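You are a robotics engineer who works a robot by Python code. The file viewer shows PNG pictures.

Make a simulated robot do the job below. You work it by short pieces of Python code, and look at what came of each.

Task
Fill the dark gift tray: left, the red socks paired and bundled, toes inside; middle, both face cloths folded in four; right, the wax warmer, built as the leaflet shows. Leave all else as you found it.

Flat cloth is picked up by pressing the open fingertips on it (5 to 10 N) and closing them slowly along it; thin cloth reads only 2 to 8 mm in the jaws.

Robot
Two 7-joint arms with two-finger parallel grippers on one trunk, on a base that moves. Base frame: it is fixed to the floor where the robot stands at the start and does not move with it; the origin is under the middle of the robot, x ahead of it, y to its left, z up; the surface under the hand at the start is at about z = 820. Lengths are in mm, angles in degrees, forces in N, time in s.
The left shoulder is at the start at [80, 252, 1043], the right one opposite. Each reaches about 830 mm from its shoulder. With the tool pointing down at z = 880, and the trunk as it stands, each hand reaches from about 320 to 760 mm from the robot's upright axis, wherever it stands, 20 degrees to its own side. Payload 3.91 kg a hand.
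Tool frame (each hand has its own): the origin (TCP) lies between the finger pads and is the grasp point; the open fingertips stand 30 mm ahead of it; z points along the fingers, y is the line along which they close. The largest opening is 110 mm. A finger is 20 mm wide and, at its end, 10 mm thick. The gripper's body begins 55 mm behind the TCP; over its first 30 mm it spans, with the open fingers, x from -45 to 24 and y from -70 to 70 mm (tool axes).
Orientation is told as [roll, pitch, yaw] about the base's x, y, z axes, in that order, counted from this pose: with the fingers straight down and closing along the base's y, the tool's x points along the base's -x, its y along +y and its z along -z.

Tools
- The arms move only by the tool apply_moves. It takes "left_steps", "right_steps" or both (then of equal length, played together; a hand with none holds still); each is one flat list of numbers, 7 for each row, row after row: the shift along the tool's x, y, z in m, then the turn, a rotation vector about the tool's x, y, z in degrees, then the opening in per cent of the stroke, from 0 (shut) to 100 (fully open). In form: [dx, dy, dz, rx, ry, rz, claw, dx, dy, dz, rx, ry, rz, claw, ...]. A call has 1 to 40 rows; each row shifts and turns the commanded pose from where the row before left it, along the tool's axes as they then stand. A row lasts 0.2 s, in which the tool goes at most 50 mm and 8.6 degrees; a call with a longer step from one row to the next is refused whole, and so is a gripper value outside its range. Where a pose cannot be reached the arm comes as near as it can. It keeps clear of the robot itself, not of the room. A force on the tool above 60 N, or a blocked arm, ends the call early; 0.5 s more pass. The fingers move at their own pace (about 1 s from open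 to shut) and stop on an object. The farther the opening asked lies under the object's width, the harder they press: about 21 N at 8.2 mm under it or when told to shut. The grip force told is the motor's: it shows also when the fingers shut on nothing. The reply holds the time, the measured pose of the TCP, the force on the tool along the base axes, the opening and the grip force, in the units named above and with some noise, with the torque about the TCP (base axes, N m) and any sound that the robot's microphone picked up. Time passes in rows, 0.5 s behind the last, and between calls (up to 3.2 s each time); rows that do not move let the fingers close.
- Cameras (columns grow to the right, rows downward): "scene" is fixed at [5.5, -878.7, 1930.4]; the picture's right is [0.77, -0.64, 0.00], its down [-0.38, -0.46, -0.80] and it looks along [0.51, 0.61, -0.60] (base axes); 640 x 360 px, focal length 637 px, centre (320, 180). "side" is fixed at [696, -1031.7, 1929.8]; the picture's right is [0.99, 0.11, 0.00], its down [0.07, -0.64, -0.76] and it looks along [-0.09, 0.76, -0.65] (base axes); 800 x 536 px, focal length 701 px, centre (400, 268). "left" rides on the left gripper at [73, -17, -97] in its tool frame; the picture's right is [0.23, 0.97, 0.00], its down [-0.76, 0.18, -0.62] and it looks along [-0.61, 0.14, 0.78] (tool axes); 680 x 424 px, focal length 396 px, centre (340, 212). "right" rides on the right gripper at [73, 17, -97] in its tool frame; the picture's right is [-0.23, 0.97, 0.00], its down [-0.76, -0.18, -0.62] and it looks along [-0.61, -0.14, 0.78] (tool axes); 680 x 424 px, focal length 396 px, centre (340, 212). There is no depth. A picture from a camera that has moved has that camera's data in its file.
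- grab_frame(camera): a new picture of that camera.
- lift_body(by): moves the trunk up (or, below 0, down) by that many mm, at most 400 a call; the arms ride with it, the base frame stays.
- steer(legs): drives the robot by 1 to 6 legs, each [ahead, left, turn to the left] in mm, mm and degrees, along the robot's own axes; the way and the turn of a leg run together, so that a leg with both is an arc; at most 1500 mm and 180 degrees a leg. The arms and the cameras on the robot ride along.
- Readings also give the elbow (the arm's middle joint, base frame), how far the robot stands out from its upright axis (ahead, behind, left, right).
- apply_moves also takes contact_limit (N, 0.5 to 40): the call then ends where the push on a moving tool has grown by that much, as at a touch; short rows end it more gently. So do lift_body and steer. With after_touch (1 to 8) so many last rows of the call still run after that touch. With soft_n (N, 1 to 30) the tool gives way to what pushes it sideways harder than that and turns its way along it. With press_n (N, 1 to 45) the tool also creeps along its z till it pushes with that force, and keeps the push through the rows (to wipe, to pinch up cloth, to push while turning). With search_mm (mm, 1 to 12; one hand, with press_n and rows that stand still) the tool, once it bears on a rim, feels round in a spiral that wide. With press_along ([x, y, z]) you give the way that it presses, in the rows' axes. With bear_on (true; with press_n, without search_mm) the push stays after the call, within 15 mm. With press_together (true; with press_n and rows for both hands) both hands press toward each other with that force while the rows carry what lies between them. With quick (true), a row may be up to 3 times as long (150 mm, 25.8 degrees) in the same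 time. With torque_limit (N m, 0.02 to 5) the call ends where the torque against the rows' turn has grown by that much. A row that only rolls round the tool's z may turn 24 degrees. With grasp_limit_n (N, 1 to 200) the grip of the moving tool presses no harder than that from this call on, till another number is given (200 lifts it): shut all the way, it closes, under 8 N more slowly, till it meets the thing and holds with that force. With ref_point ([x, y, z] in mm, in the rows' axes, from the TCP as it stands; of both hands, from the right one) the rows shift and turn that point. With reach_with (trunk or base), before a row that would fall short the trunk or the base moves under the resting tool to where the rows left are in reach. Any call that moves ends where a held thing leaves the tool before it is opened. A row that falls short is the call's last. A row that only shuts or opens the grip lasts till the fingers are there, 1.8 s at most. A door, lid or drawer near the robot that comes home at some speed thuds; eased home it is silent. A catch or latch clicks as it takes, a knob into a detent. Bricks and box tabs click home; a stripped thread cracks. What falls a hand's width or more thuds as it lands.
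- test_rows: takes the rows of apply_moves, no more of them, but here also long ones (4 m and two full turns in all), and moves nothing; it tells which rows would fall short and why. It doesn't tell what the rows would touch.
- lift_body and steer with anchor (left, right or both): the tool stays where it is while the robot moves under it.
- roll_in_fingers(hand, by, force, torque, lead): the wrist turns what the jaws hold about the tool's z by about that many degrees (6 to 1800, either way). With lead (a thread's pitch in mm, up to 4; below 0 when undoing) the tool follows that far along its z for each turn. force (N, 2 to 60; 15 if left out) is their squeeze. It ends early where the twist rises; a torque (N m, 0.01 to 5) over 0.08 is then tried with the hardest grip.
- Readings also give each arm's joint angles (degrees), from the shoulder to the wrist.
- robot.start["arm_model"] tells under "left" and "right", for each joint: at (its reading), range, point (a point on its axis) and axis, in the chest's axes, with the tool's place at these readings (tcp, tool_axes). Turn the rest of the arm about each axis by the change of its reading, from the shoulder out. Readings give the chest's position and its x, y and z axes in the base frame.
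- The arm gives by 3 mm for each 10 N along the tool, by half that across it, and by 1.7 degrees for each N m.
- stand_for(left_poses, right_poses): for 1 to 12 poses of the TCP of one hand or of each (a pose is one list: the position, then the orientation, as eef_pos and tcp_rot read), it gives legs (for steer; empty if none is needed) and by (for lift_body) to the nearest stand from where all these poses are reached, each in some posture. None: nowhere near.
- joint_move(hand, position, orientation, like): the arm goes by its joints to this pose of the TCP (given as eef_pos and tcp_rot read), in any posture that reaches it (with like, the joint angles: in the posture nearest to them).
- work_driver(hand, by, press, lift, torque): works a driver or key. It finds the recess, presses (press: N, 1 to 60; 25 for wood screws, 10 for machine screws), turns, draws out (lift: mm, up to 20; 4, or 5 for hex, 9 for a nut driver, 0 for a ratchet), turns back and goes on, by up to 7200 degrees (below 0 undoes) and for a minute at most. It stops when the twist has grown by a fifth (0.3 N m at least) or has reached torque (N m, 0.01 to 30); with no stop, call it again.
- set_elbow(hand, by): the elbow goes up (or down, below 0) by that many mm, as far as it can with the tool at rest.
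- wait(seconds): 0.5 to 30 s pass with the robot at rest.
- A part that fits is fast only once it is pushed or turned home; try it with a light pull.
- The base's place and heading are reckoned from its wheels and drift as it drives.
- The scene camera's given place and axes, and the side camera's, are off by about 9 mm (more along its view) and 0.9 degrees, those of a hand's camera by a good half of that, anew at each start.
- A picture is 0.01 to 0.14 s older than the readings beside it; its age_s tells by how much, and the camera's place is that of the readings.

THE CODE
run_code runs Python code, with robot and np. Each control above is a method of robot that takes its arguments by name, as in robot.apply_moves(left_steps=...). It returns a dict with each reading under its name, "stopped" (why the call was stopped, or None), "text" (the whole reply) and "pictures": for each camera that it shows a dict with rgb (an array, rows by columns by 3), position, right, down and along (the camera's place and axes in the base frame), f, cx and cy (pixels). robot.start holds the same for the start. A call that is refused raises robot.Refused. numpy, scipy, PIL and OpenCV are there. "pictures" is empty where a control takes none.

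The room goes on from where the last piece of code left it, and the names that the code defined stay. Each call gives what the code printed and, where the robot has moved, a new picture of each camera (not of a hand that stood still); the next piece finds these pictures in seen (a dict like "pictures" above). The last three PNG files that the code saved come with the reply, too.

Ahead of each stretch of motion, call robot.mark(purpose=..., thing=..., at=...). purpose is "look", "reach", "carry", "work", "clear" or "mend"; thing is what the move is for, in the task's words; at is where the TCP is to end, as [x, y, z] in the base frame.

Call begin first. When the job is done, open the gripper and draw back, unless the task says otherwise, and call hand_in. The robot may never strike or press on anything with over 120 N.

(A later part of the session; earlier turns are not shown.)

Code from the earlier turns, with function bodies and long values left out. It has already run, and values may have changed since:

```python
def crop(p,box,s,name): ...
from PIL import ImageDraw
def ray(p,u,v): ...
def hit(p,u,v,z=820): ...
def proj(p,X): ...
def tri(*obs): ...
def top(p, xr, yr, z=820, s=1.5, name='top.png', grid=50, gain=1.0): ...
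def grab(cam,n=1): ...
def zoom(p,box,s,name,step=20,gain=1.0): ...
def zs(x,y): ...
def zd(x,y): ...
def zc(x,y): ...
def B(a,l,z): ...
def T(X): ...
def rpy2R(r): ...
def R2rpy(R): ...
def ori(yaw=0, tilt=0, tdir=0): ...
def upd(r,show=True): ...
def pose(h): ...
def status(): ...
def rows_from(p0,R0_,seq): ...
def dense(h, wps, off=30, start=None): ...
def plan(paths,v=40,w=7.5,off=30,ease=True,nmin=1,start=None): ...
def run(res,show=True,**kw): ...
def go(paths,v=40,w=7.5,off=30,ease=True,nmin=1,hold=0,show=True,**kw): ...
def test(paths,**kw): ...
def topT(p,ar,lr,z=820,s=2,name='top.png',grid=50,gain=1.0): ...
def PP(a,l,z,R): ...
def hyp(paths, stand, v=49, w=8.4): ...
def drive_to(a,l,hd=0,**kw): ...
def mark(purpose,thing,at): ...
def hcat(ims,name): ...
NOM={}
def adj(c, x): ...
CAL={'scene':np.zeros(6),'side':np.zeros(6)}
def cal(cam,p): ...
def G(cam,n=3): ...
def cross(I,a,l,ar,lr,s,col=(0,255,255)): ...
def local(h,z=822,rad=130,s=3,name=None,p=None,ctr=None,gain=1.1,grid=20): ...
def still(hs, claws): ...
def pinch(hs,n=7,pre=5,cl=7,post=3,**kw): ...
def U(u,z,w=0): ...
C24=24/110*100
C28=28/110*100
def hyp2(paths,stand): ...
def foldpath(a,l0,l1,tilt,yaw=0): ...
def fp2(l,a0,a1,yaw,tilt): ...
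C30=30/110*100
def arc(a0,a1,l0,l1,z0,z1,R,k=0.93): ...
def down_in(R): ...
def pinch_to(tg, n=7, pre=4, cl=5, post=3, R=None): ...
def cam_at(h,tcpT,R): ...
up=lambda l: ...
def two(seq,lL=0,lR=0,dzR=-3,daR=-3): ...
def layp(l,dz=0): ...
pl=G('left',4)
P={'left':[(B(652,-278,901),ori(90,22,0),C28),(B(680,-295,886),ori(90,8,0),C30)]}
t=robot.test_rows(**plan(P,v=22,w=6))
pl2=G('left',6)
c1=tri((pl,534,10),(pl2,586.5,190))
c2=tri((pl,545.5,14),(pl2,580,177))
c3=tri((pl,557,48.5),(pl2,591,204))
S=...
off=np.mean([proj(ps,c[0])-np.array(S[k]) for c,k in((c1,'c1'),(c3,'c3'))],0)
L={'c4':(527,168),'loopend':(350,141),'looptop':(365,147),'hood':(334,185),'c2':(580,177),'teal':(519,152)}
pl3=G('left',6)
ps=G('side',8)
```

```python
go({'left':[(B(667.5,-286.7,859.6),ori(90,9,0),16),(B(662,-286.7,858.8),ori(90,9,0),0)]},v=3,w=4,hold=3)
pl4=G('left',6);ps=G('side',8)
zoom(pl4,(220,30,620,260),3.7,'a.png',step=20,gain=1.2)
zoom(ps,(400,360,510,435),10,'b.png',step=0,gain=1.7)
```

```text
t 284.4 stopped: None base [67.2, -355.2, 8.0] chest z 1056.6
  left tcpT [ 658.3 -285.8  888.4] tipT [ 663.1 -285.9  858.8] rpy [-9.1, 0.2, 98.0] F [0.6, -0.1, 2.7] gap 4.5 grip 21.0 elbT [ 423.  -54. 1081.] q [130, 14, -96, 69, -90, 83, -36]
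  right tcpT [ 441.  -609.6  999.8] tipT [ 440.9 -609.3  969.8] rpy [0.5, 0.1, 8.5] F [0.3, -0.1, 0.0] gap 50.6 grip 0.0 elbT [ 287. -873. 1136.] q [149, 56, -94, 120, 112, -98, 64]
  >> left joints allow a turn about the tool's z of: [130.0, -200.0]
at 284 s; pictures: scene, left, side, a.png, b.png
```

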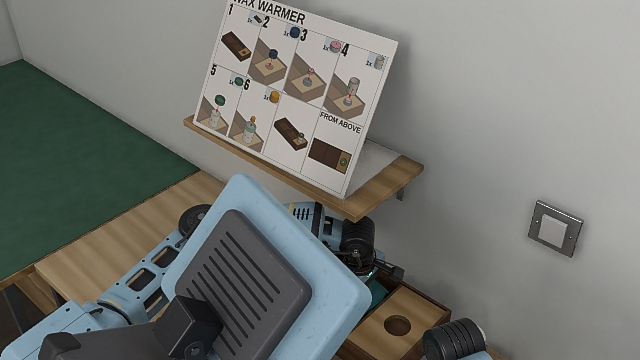

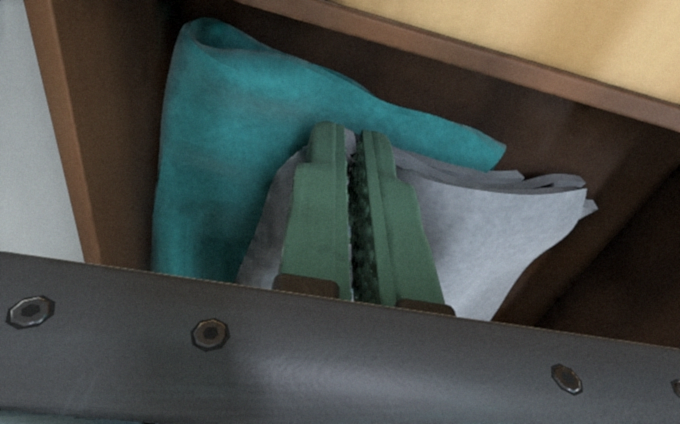

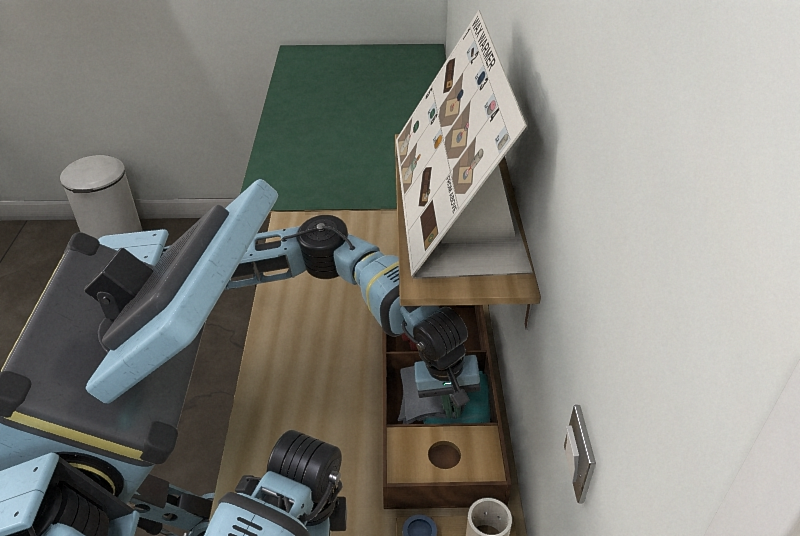

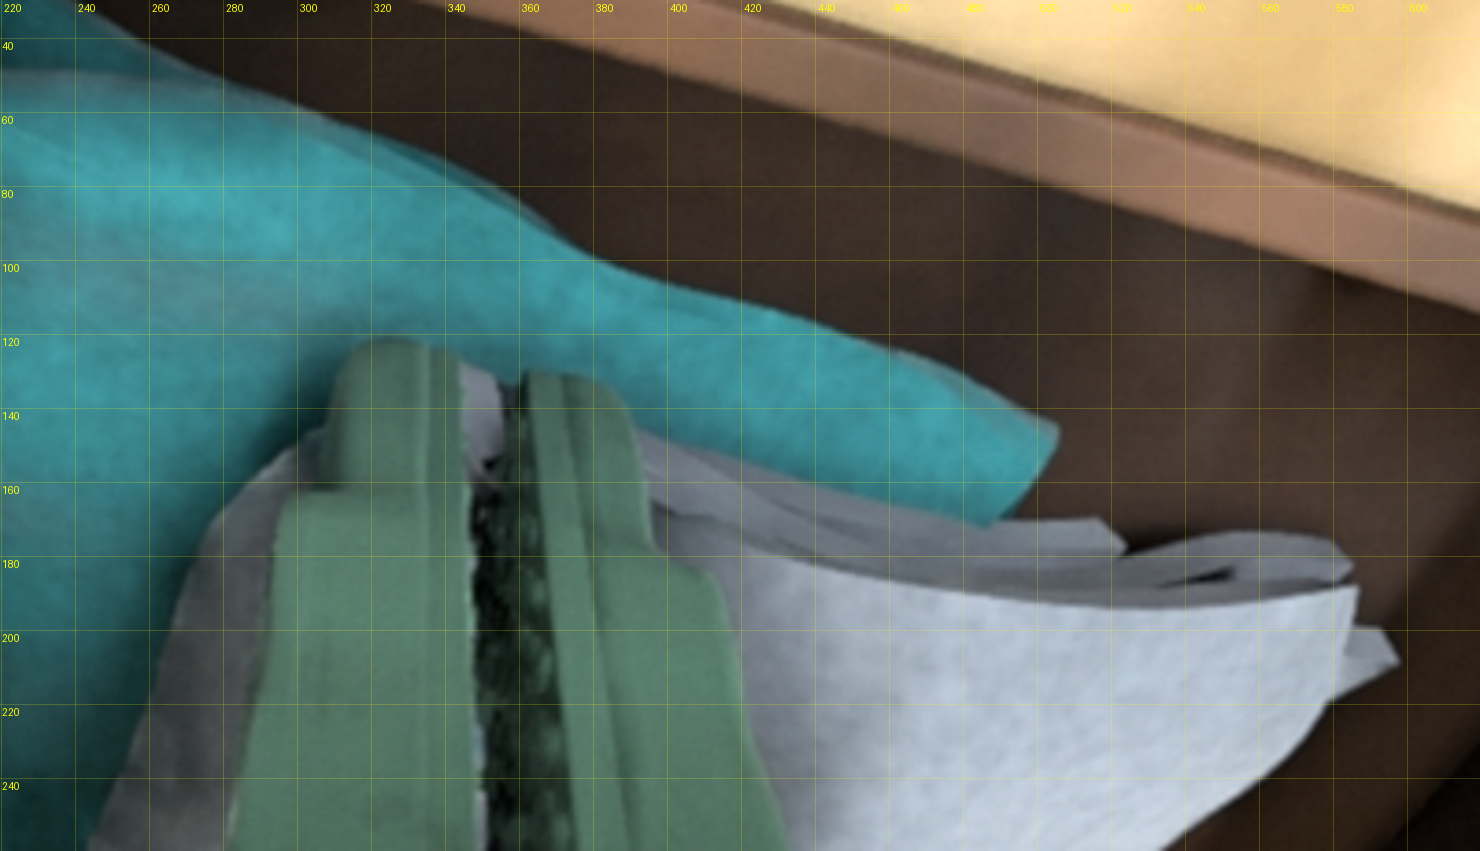

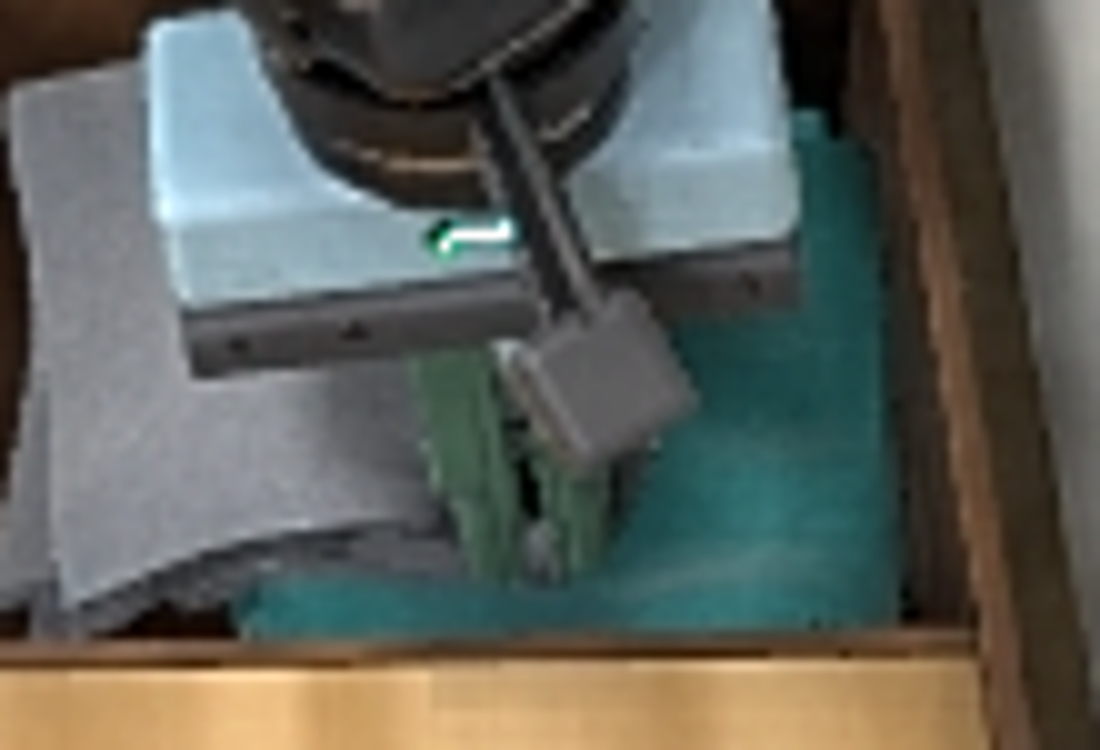

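```python
go({'left':[(B(665,-286.5,869),ori(90,8,0),0),(B(676,-287.5,872),ori(90,6,0),0),(B(688,-288,871),ori(90,5,0),0)]},v=7,w=4)
pl5=G('left',6);ps=G('side',8)
zoom(pl5,(180,30,620,280),3.4,'a.png',step=20,gain=1.2)
zoom(ps,(390,360,510,435),10,'b.png',step=0,gain=1.7)
topT(pl5,(530,760),(-345,-180),z=843,s=5,name='c.png',grid=20,gain=1.2)
```

```text
t 286.2 stopped: None base [67.2, -355.2, 8.0] chest z 1056.6
  left tcpT [ 684.6 -287.7  899.8] tipT [ 687.3 -287.7  869.9] rpy [-5.1, 0.0, 97.9] F [-0.8, -0.3, 0.0] gap 4.5 grip 21.5 elbT [ 427.  -94. 1080.] q [130, 8, -95, 52, -86, 87, -46]
  right tcpT [ 441.  -609.4  999.9] tipT [ 440.9 -609.1  969.9] rpy [0.5, 0.1, 8.5] F [0.4, 0.0, -0.1] gap 50.6 grip 0.0 elbT [ 287. -873. 1136.] q [149, 56, -94, 120, 112, -98, 64]
  >> left joints allow a turn about the tool's z of: [120.0, -220.0]
at 286 s; pictures: scene, left, side, a.png, b.png, c.png
```

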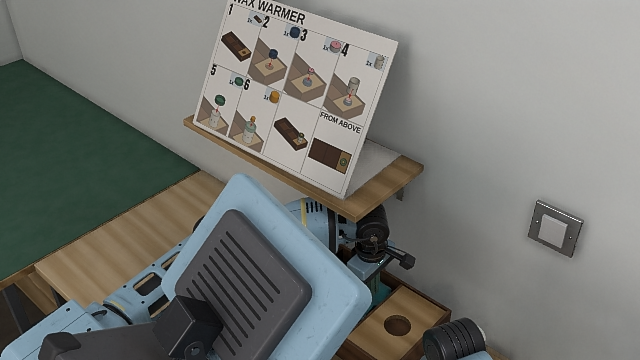

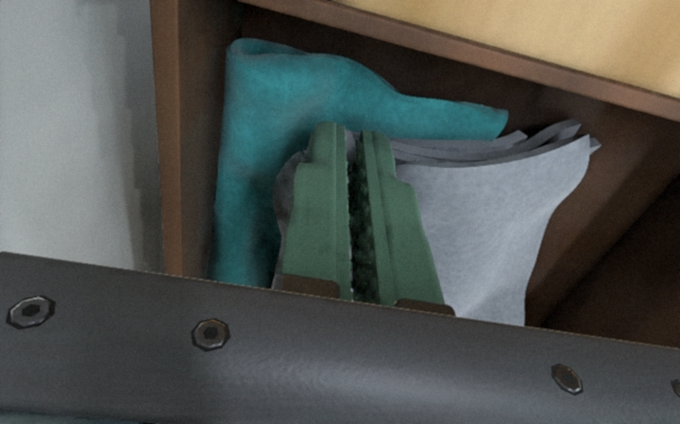

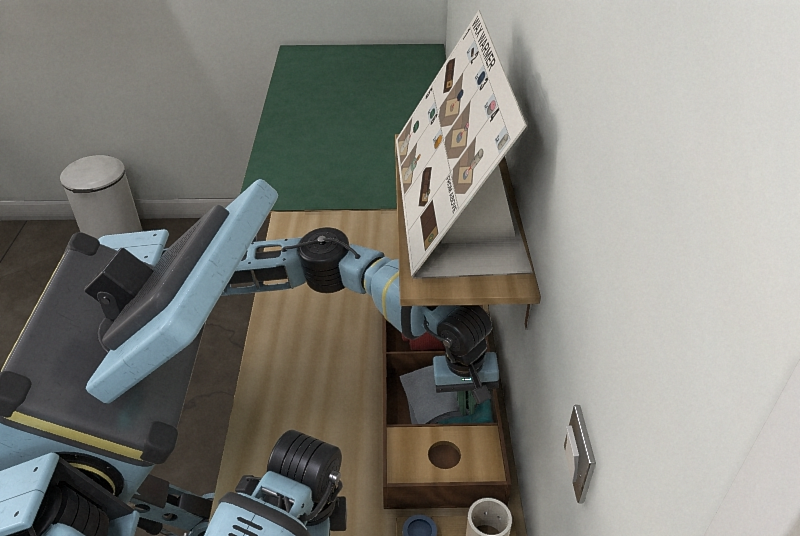

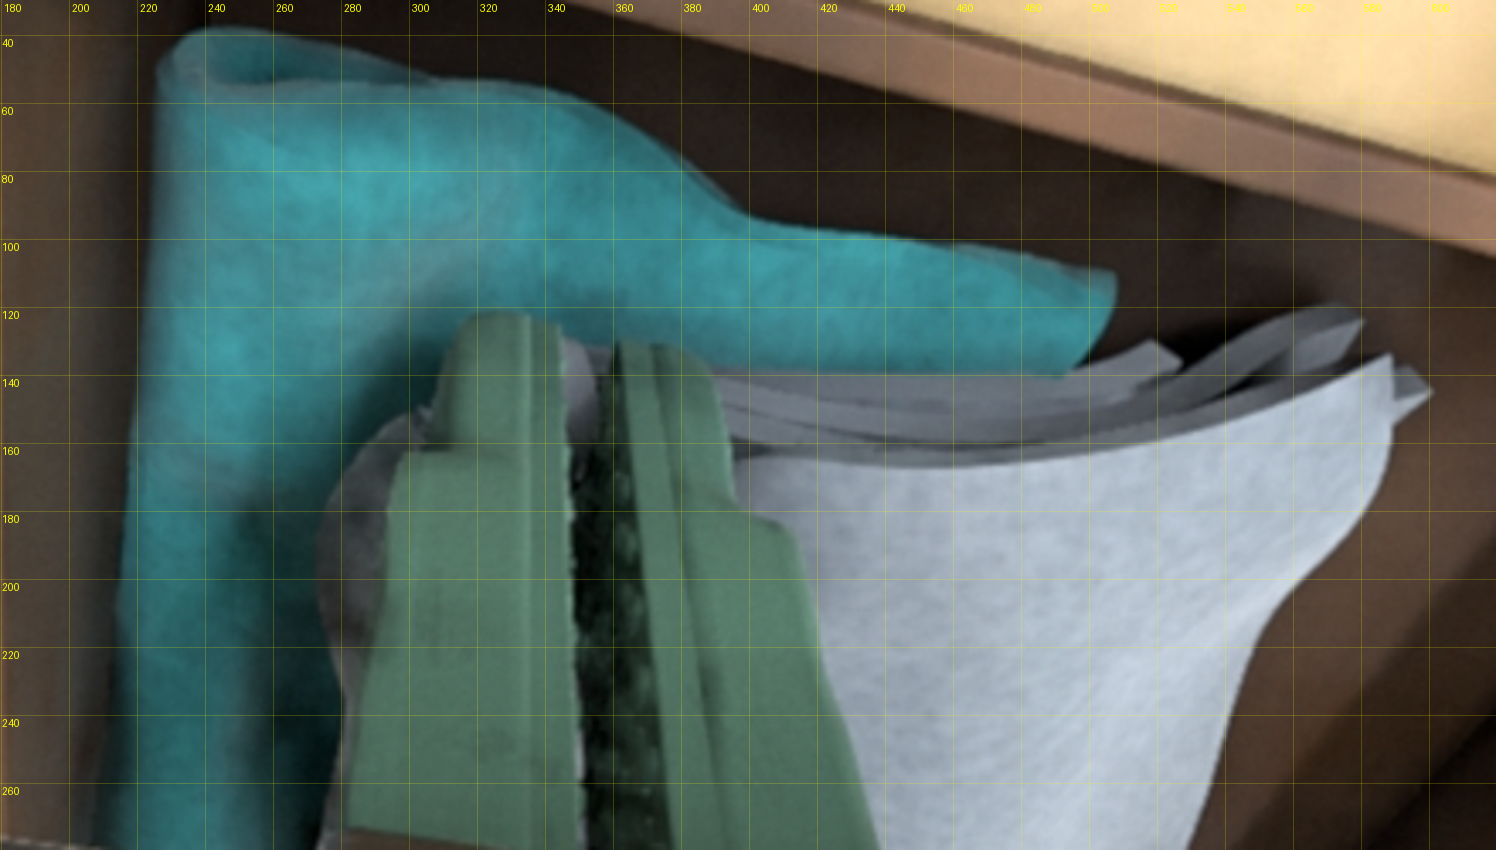

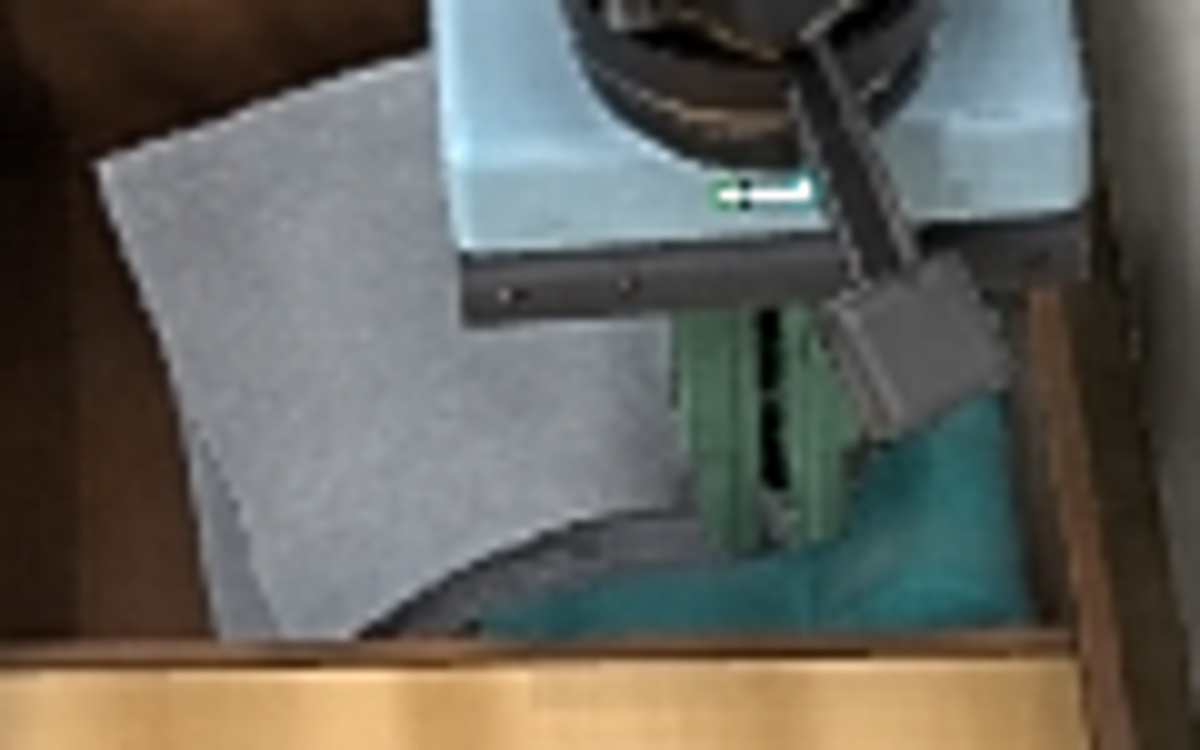

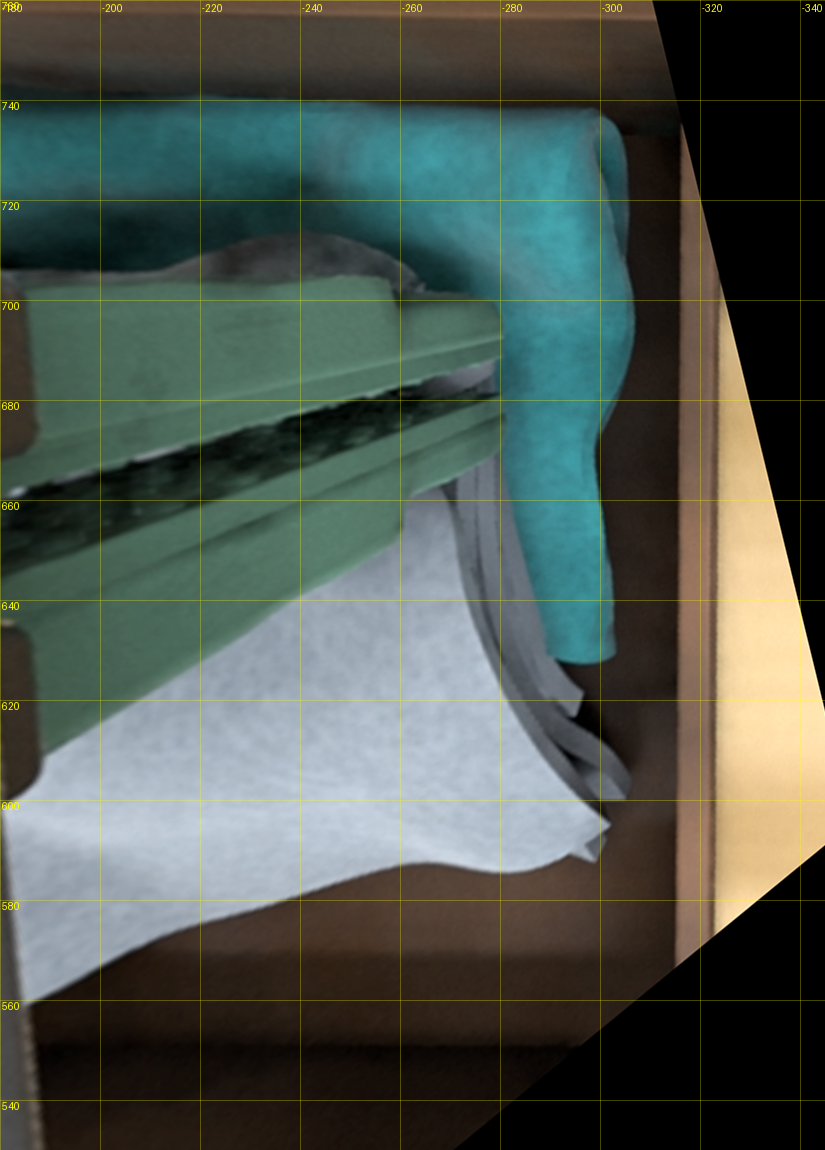

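```python
go({'left':[(B(681,-287.5,862),ori(90,6,0),0),(B(675,-287,857.3),ori(90,7,0),0),(B(659,-286,857),ori(90,8,0),0)]},v=6,w=4)
pl6=G('left',6);ps=G('side',8)
zoom(pl6,(120,0,640,280),2.9,'a.png',step=20,gain=1.2)
zoom(ps,(390,350,510,435),10,'b.png',step=0,gain=1.7)
topT(pl6,(530,760),(-345,-180),z=843,s=5,name='c.png',grid=20,gain=1.2)
```

```text
t 288.3 stopped: None base [67.2, -355.2, 8.0] chest z 1056.6
  left tcpT [ 655.5 -286.4  887.4] tipT [ 659.6 -286.5  857.7] rpy [-7.9, 0.1, 98.2] F [1.9, 0.0, 3.3] gap 4.2 grip 20.9 elbT [ 423.  -55. 1080.] q [130, 14, -96, 68, -89, 84, -36]
  right tcpT [ 441.1 -609.6  999.7] tipT [ 441.  -609.4  969.7] rpy [0.5, 0.1, 8.5] F [0.3, -0.2, 0.0] gap 50.6 grip 0.1 elbT [ 287. -873. 1136.] q [149, 56, -94, 120, 112, -98, 64]
  >> left joints allow a turn about the tool's z of: [130.0, -210.0]
at 288 s; pictures: scene, left, side, a.png, b.png, c.png
```

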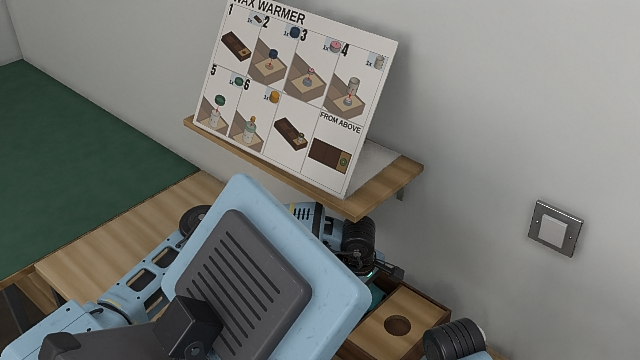

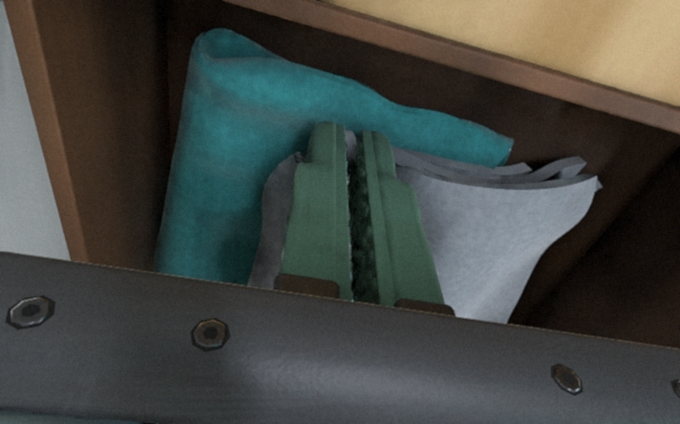

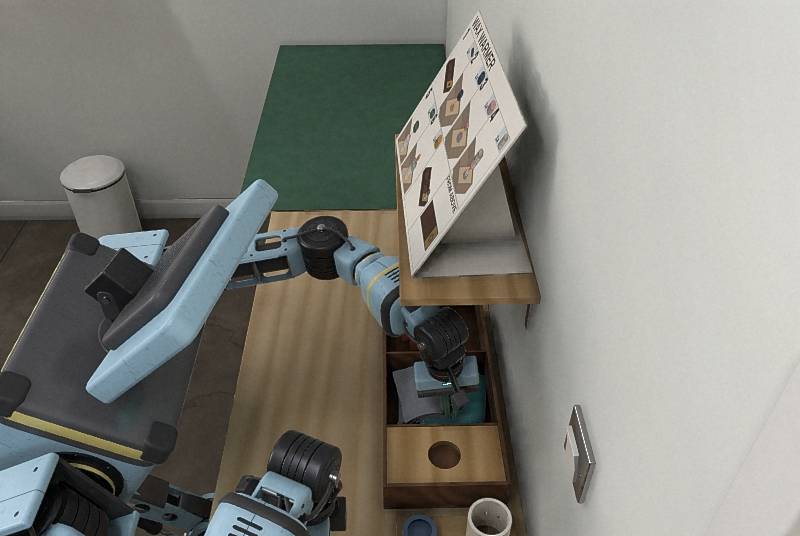

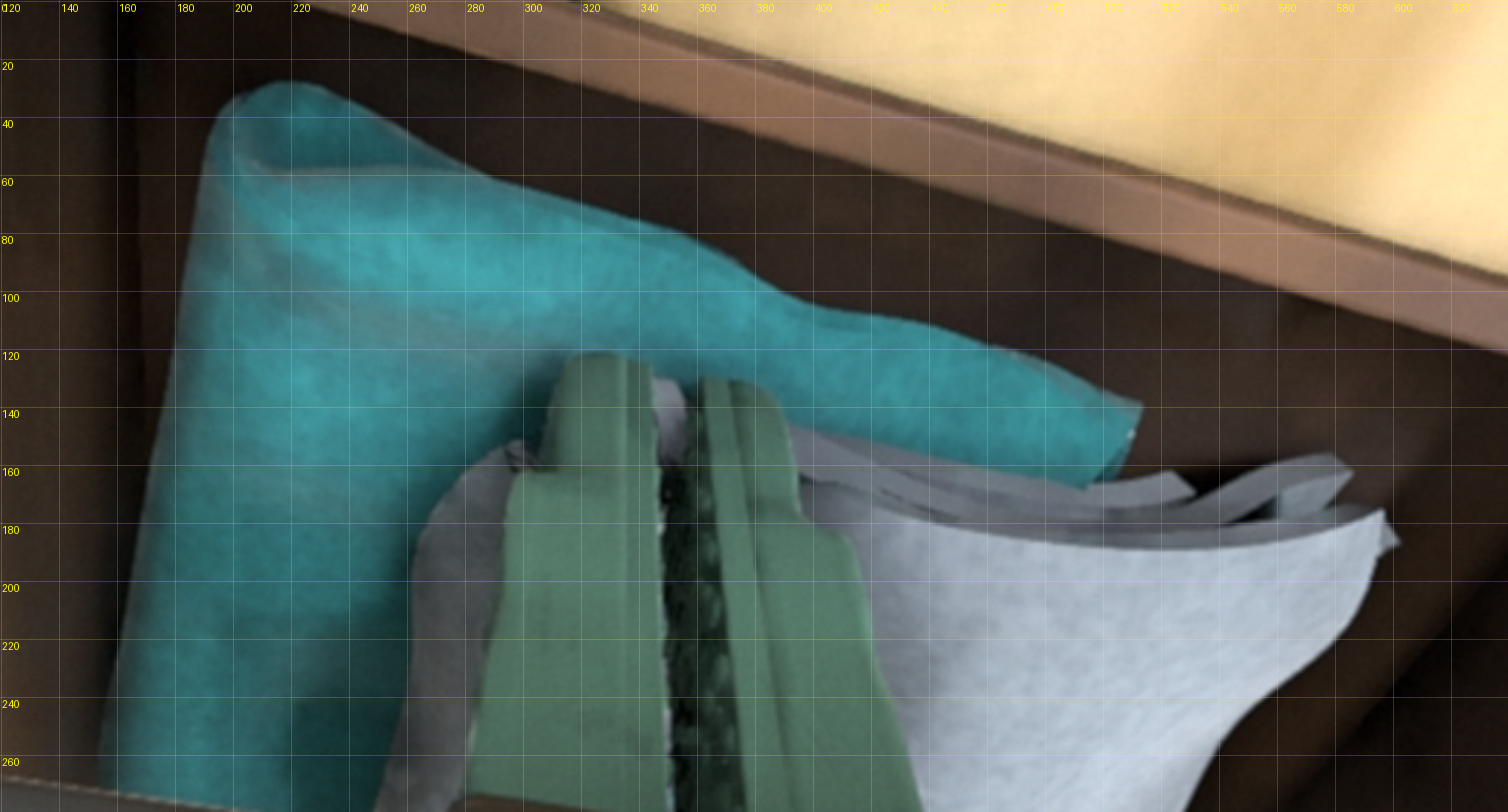

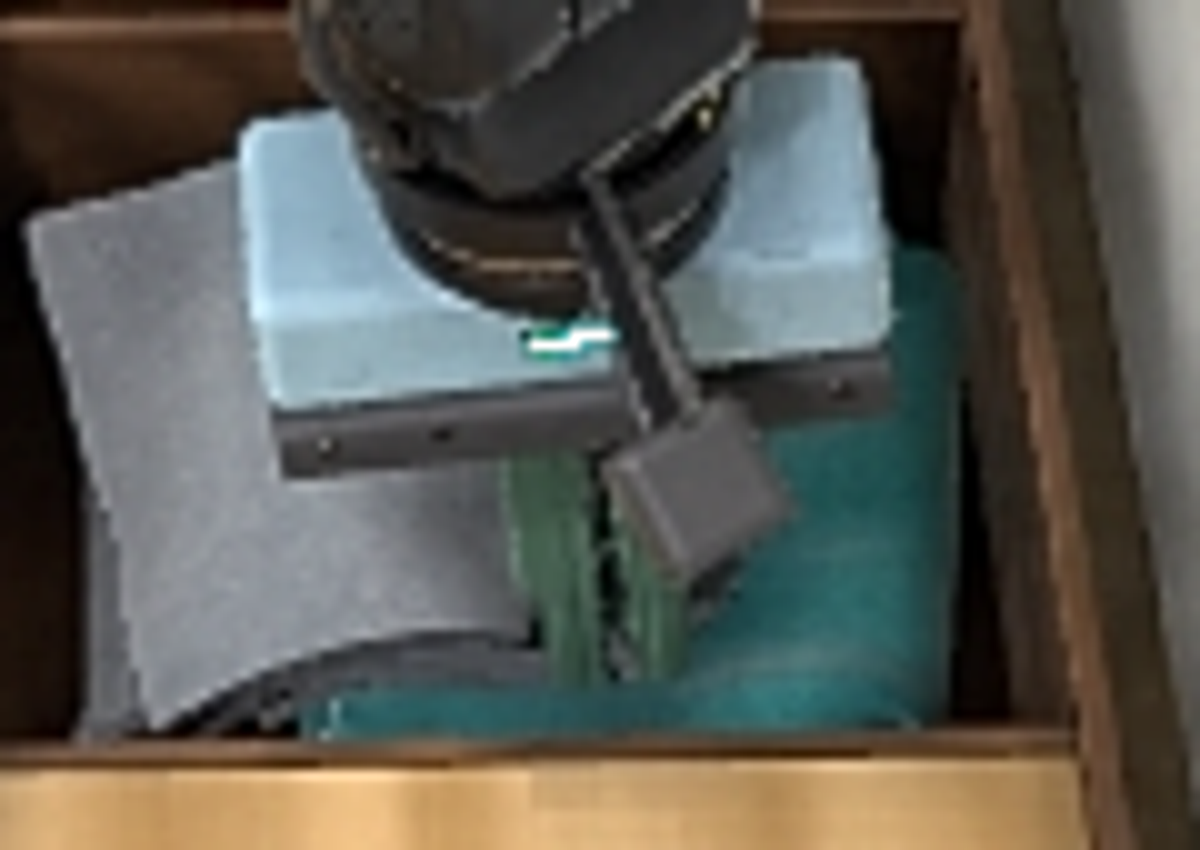

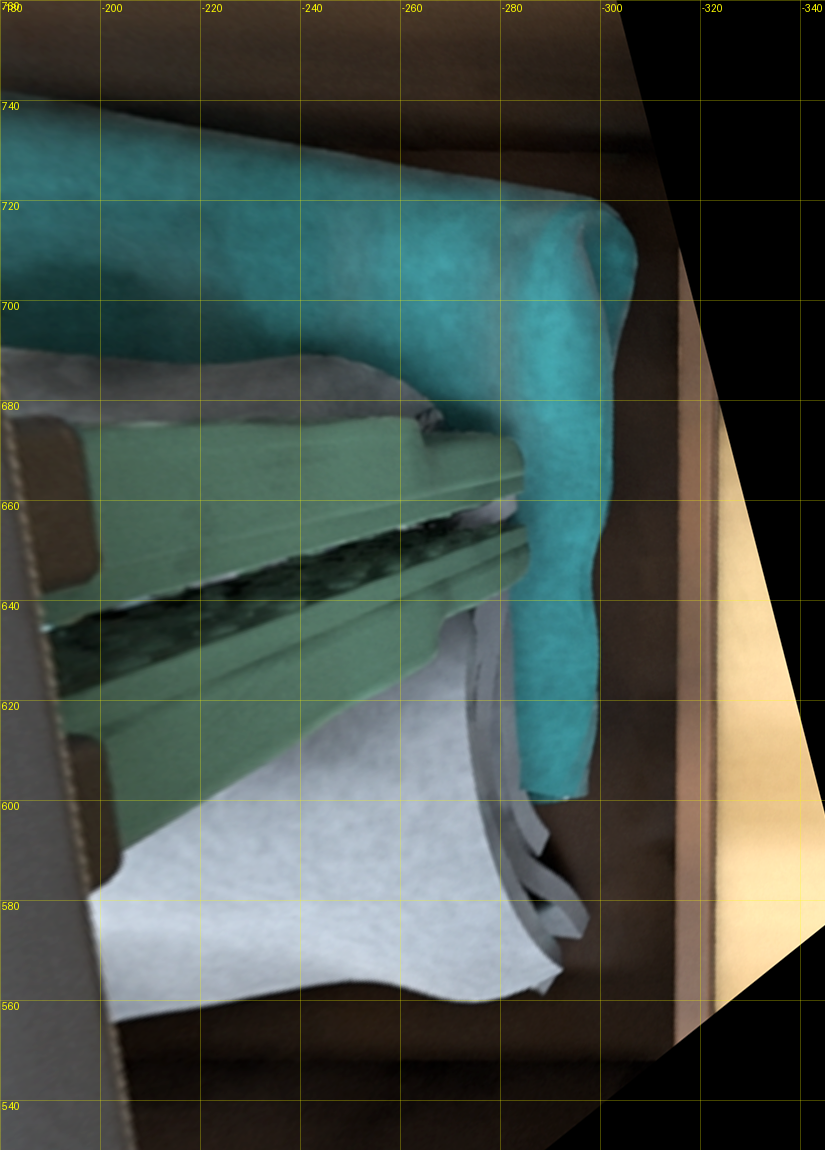

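```python
mark('clear','grey face cloth',B(455,-190,985))
go({'left':[(B(661,-286.5,860),ori(90,8,0),15)]},v=3,w=5,hold=1,show=False)
go({'left':[(B(661,-291,872),ori(90,9,0),15),(B(657,-291,890),ori(90,14,0),18),(B(615,-278,912),ori(90,27,0),25)]},v=20,w=6)
pl7=G('left',6);ps=G('side',10)
zoom(pl7,(100,0,640,300),2.8,'a.png',step=0,gain=1.2)
zoom(ps,(380,340,510,435),10,'b.png',step=0,gain=1.7)
topT(pl7,(530,760),(-345,-140),z=850,s=4.5,name='c.png',grid=20,gain=1.2)
```

```text
t 290.9 stopped: None base [67.2, -355.2, 8.0] chest z 1059.3
  left tcpT [ 601.5 -278.4  938.5] tipT [ 615.2 -278.4  911.8] rpy [-27.1, 0.0, 98.1] F [0.1, 0.1, -0.5] gap 26.9 grip 0.2 elbT [ 399.    8. 1122.] q [138, 26, -98, 100, -104, 79, -13]
  right tcpT [ 441.  -609.4  999.8] tipT [ 440.9 -609.1  969.8] rpy [0.5, 0.1, 8.5] F [0.2, -0.3, 0.0] gap 50.6 grip 0.1 elbT [ 287. -874. 1138.] q [149, 56, -94, 120, 111, -97, 64]
  >> left joints allow a turn about the tool's z of: [160.0, -190.0]
at 291 s; pictures: scene, left, side, a.png, b.png, c.png
```

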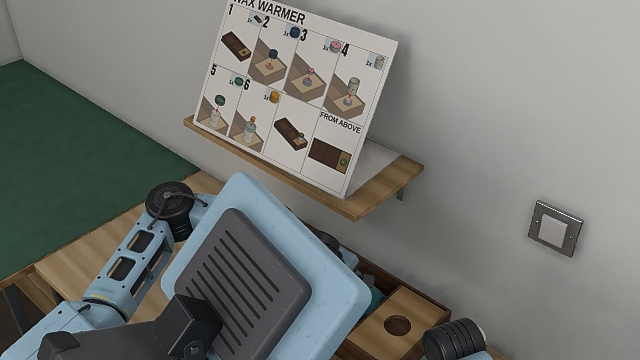

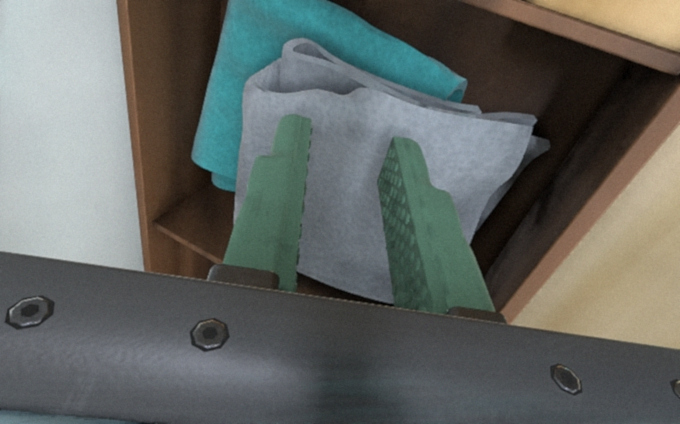

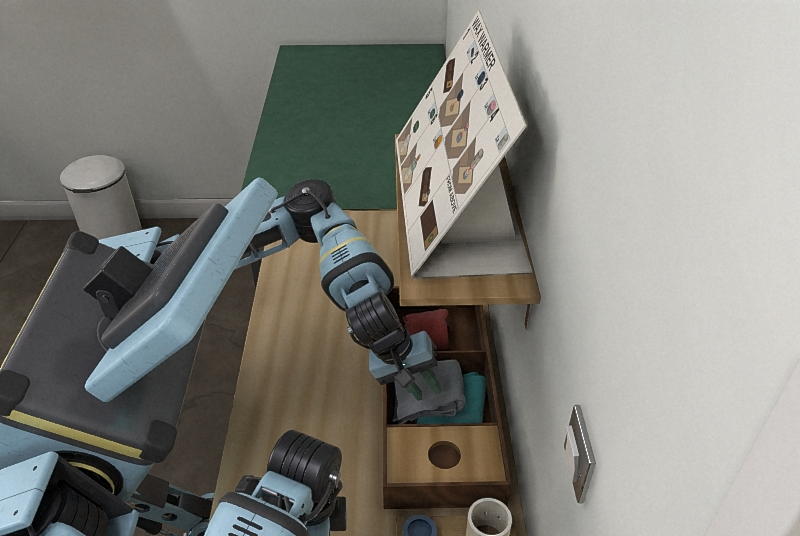

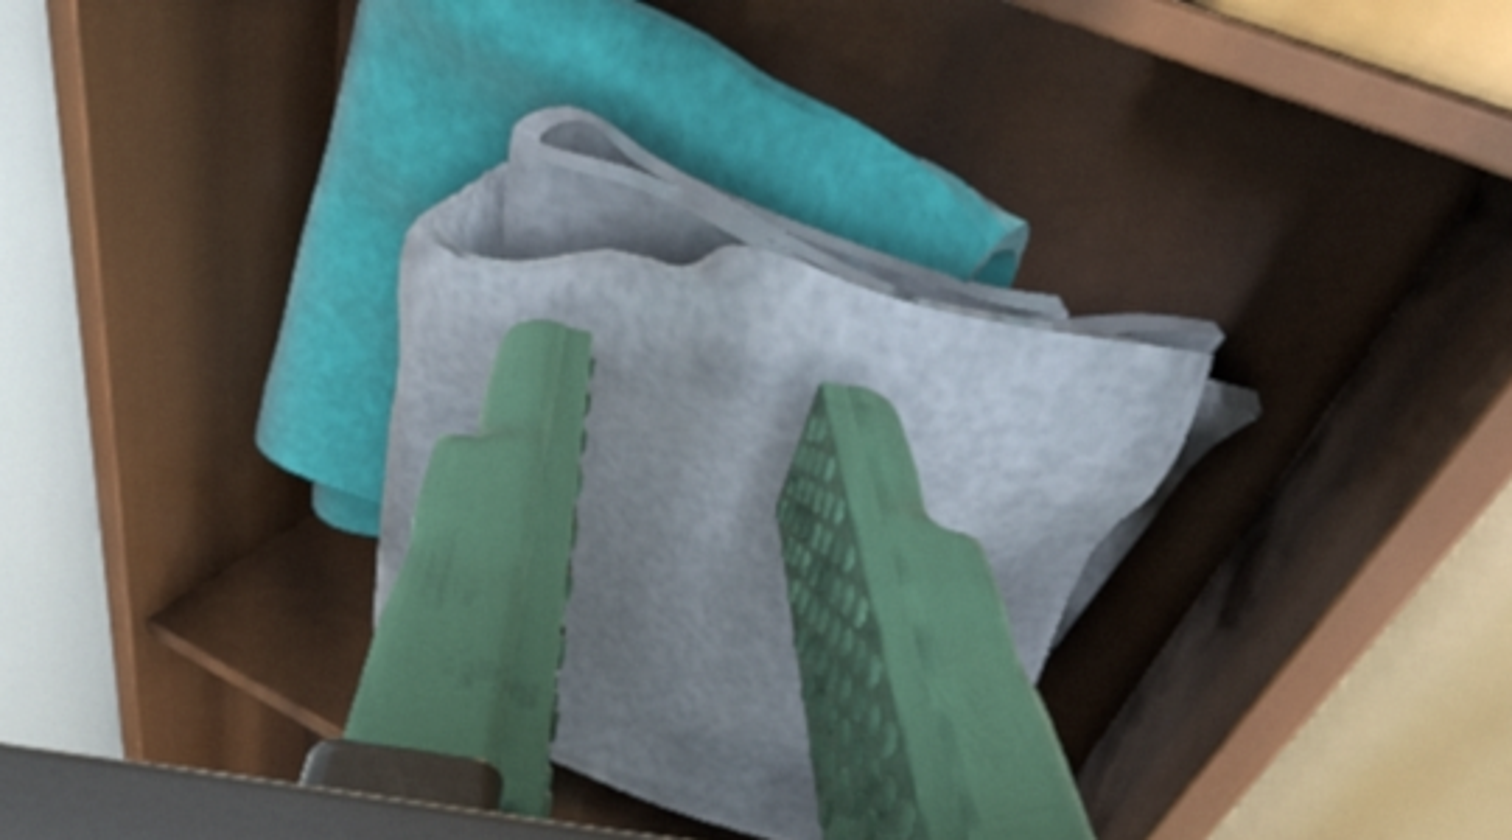

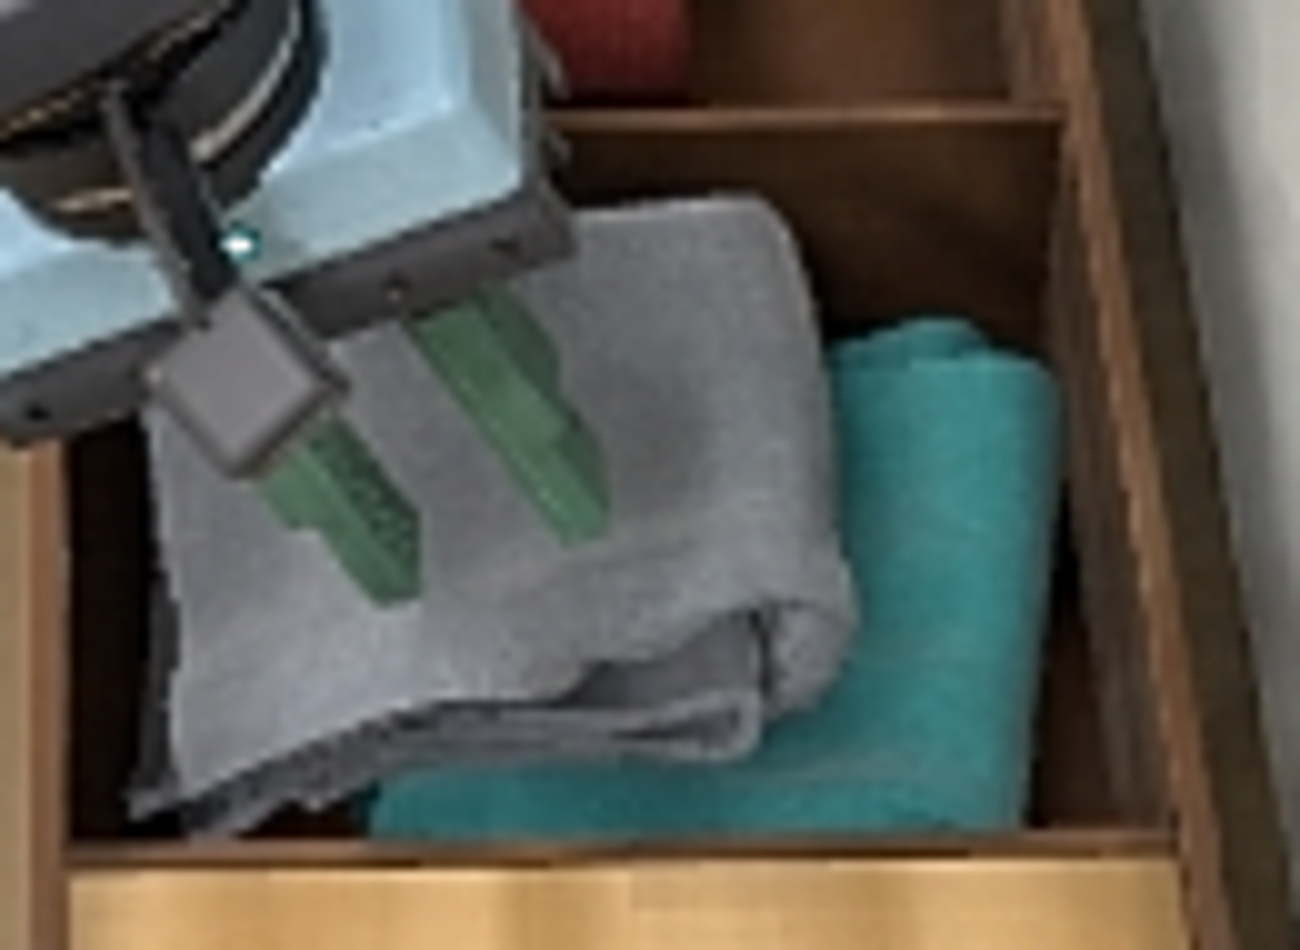

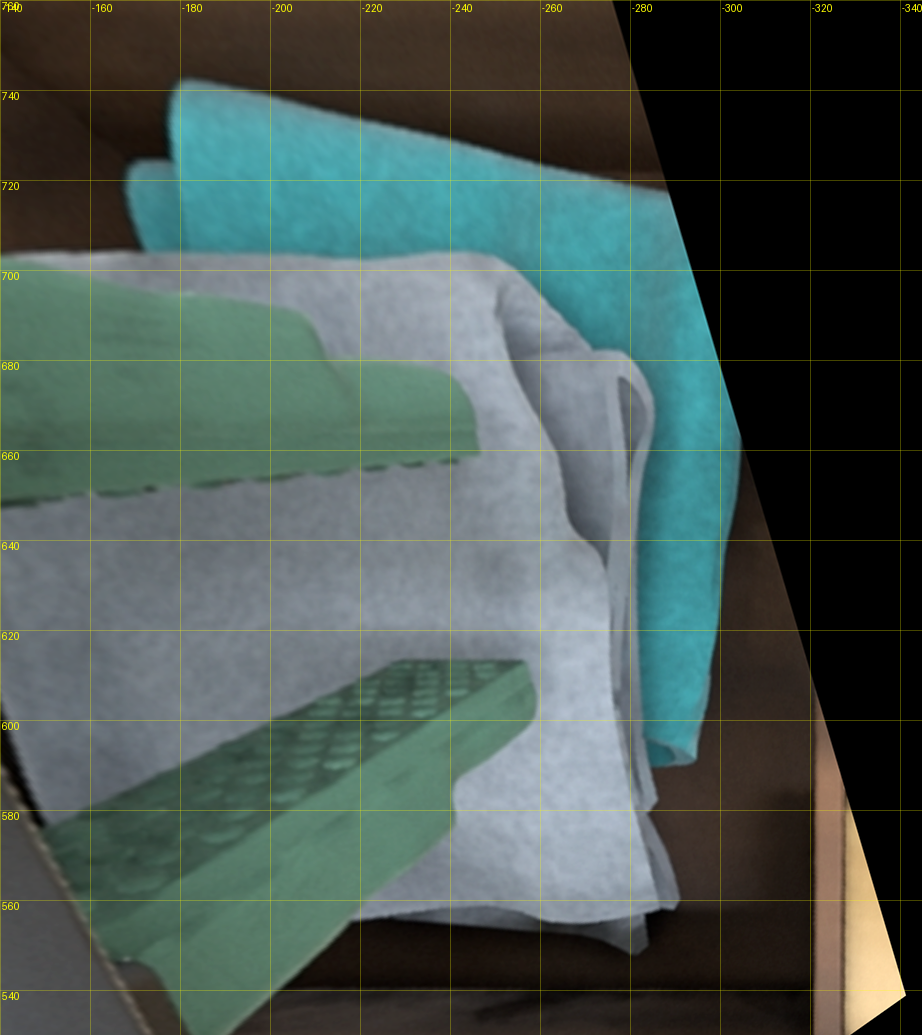

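```python
print(CAL.keys(),CAL['right'],NOM['right'])
ps=G('side',8);pc=G('scene',8);pr0=G('right',8)
def draw_pts(p,pts,box,s,name,gain=1.3):
    im=zoom(p,box,s,None,step=20,gain=gain);D=ImageDraw.Draw(im)
    for X in pts:
        u,v=proj(p,X);x=(u+.5-box[0])*s;y=(v+.5-box[1])*s;D.ellipse([x-2,y-2,x+2,y+2],fill=(255,0,0))
    if name: im.save(name)
    return im
P_,R=pose('left');W=P_-190*R[:,2];print('left wrist',T(W))
P2,R2=pose('right');W2=P2-190*R2[:,2]
sh=[B(560,-334,1178),B(560,-334,1196),B(783,-334,1178),B(783,-334,1196)]
draw_pts(ps,sh+[W,W2],(240,200,560,536),3.5,'a.png')
draw_pts(pc,sh+[W,W2],(280,120,520,360),4,'b.png')
zoom(pr0,(280,130,680,350),3.8,'c.png',gain=1.4)
```

```text
dict_keys(['scene', 'side', 'left', 'right']) [-0.04967912 -5.31731726  6.34326602 -0.3796989   0.38098208 -0.13310671] {'position': array([ 74.12716264,  16.93916112, -97.24216462]), 'right': array([-2.26318652e-01,  9.73997098e-01,  8.94819802e-04]), 'down': array([-0.76228272, -0.17656841, -0.62280356]), 'along': array([-0.60645815, -0.14166729,  0.78242862]), 'f': 396.4, 'cx': 340.0, 'cy': 212.0}
left wrist [ 514.95142688 -278.57394878 1107.64043288]
at 291 s; pictures: a.png, b.png, c.png
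```

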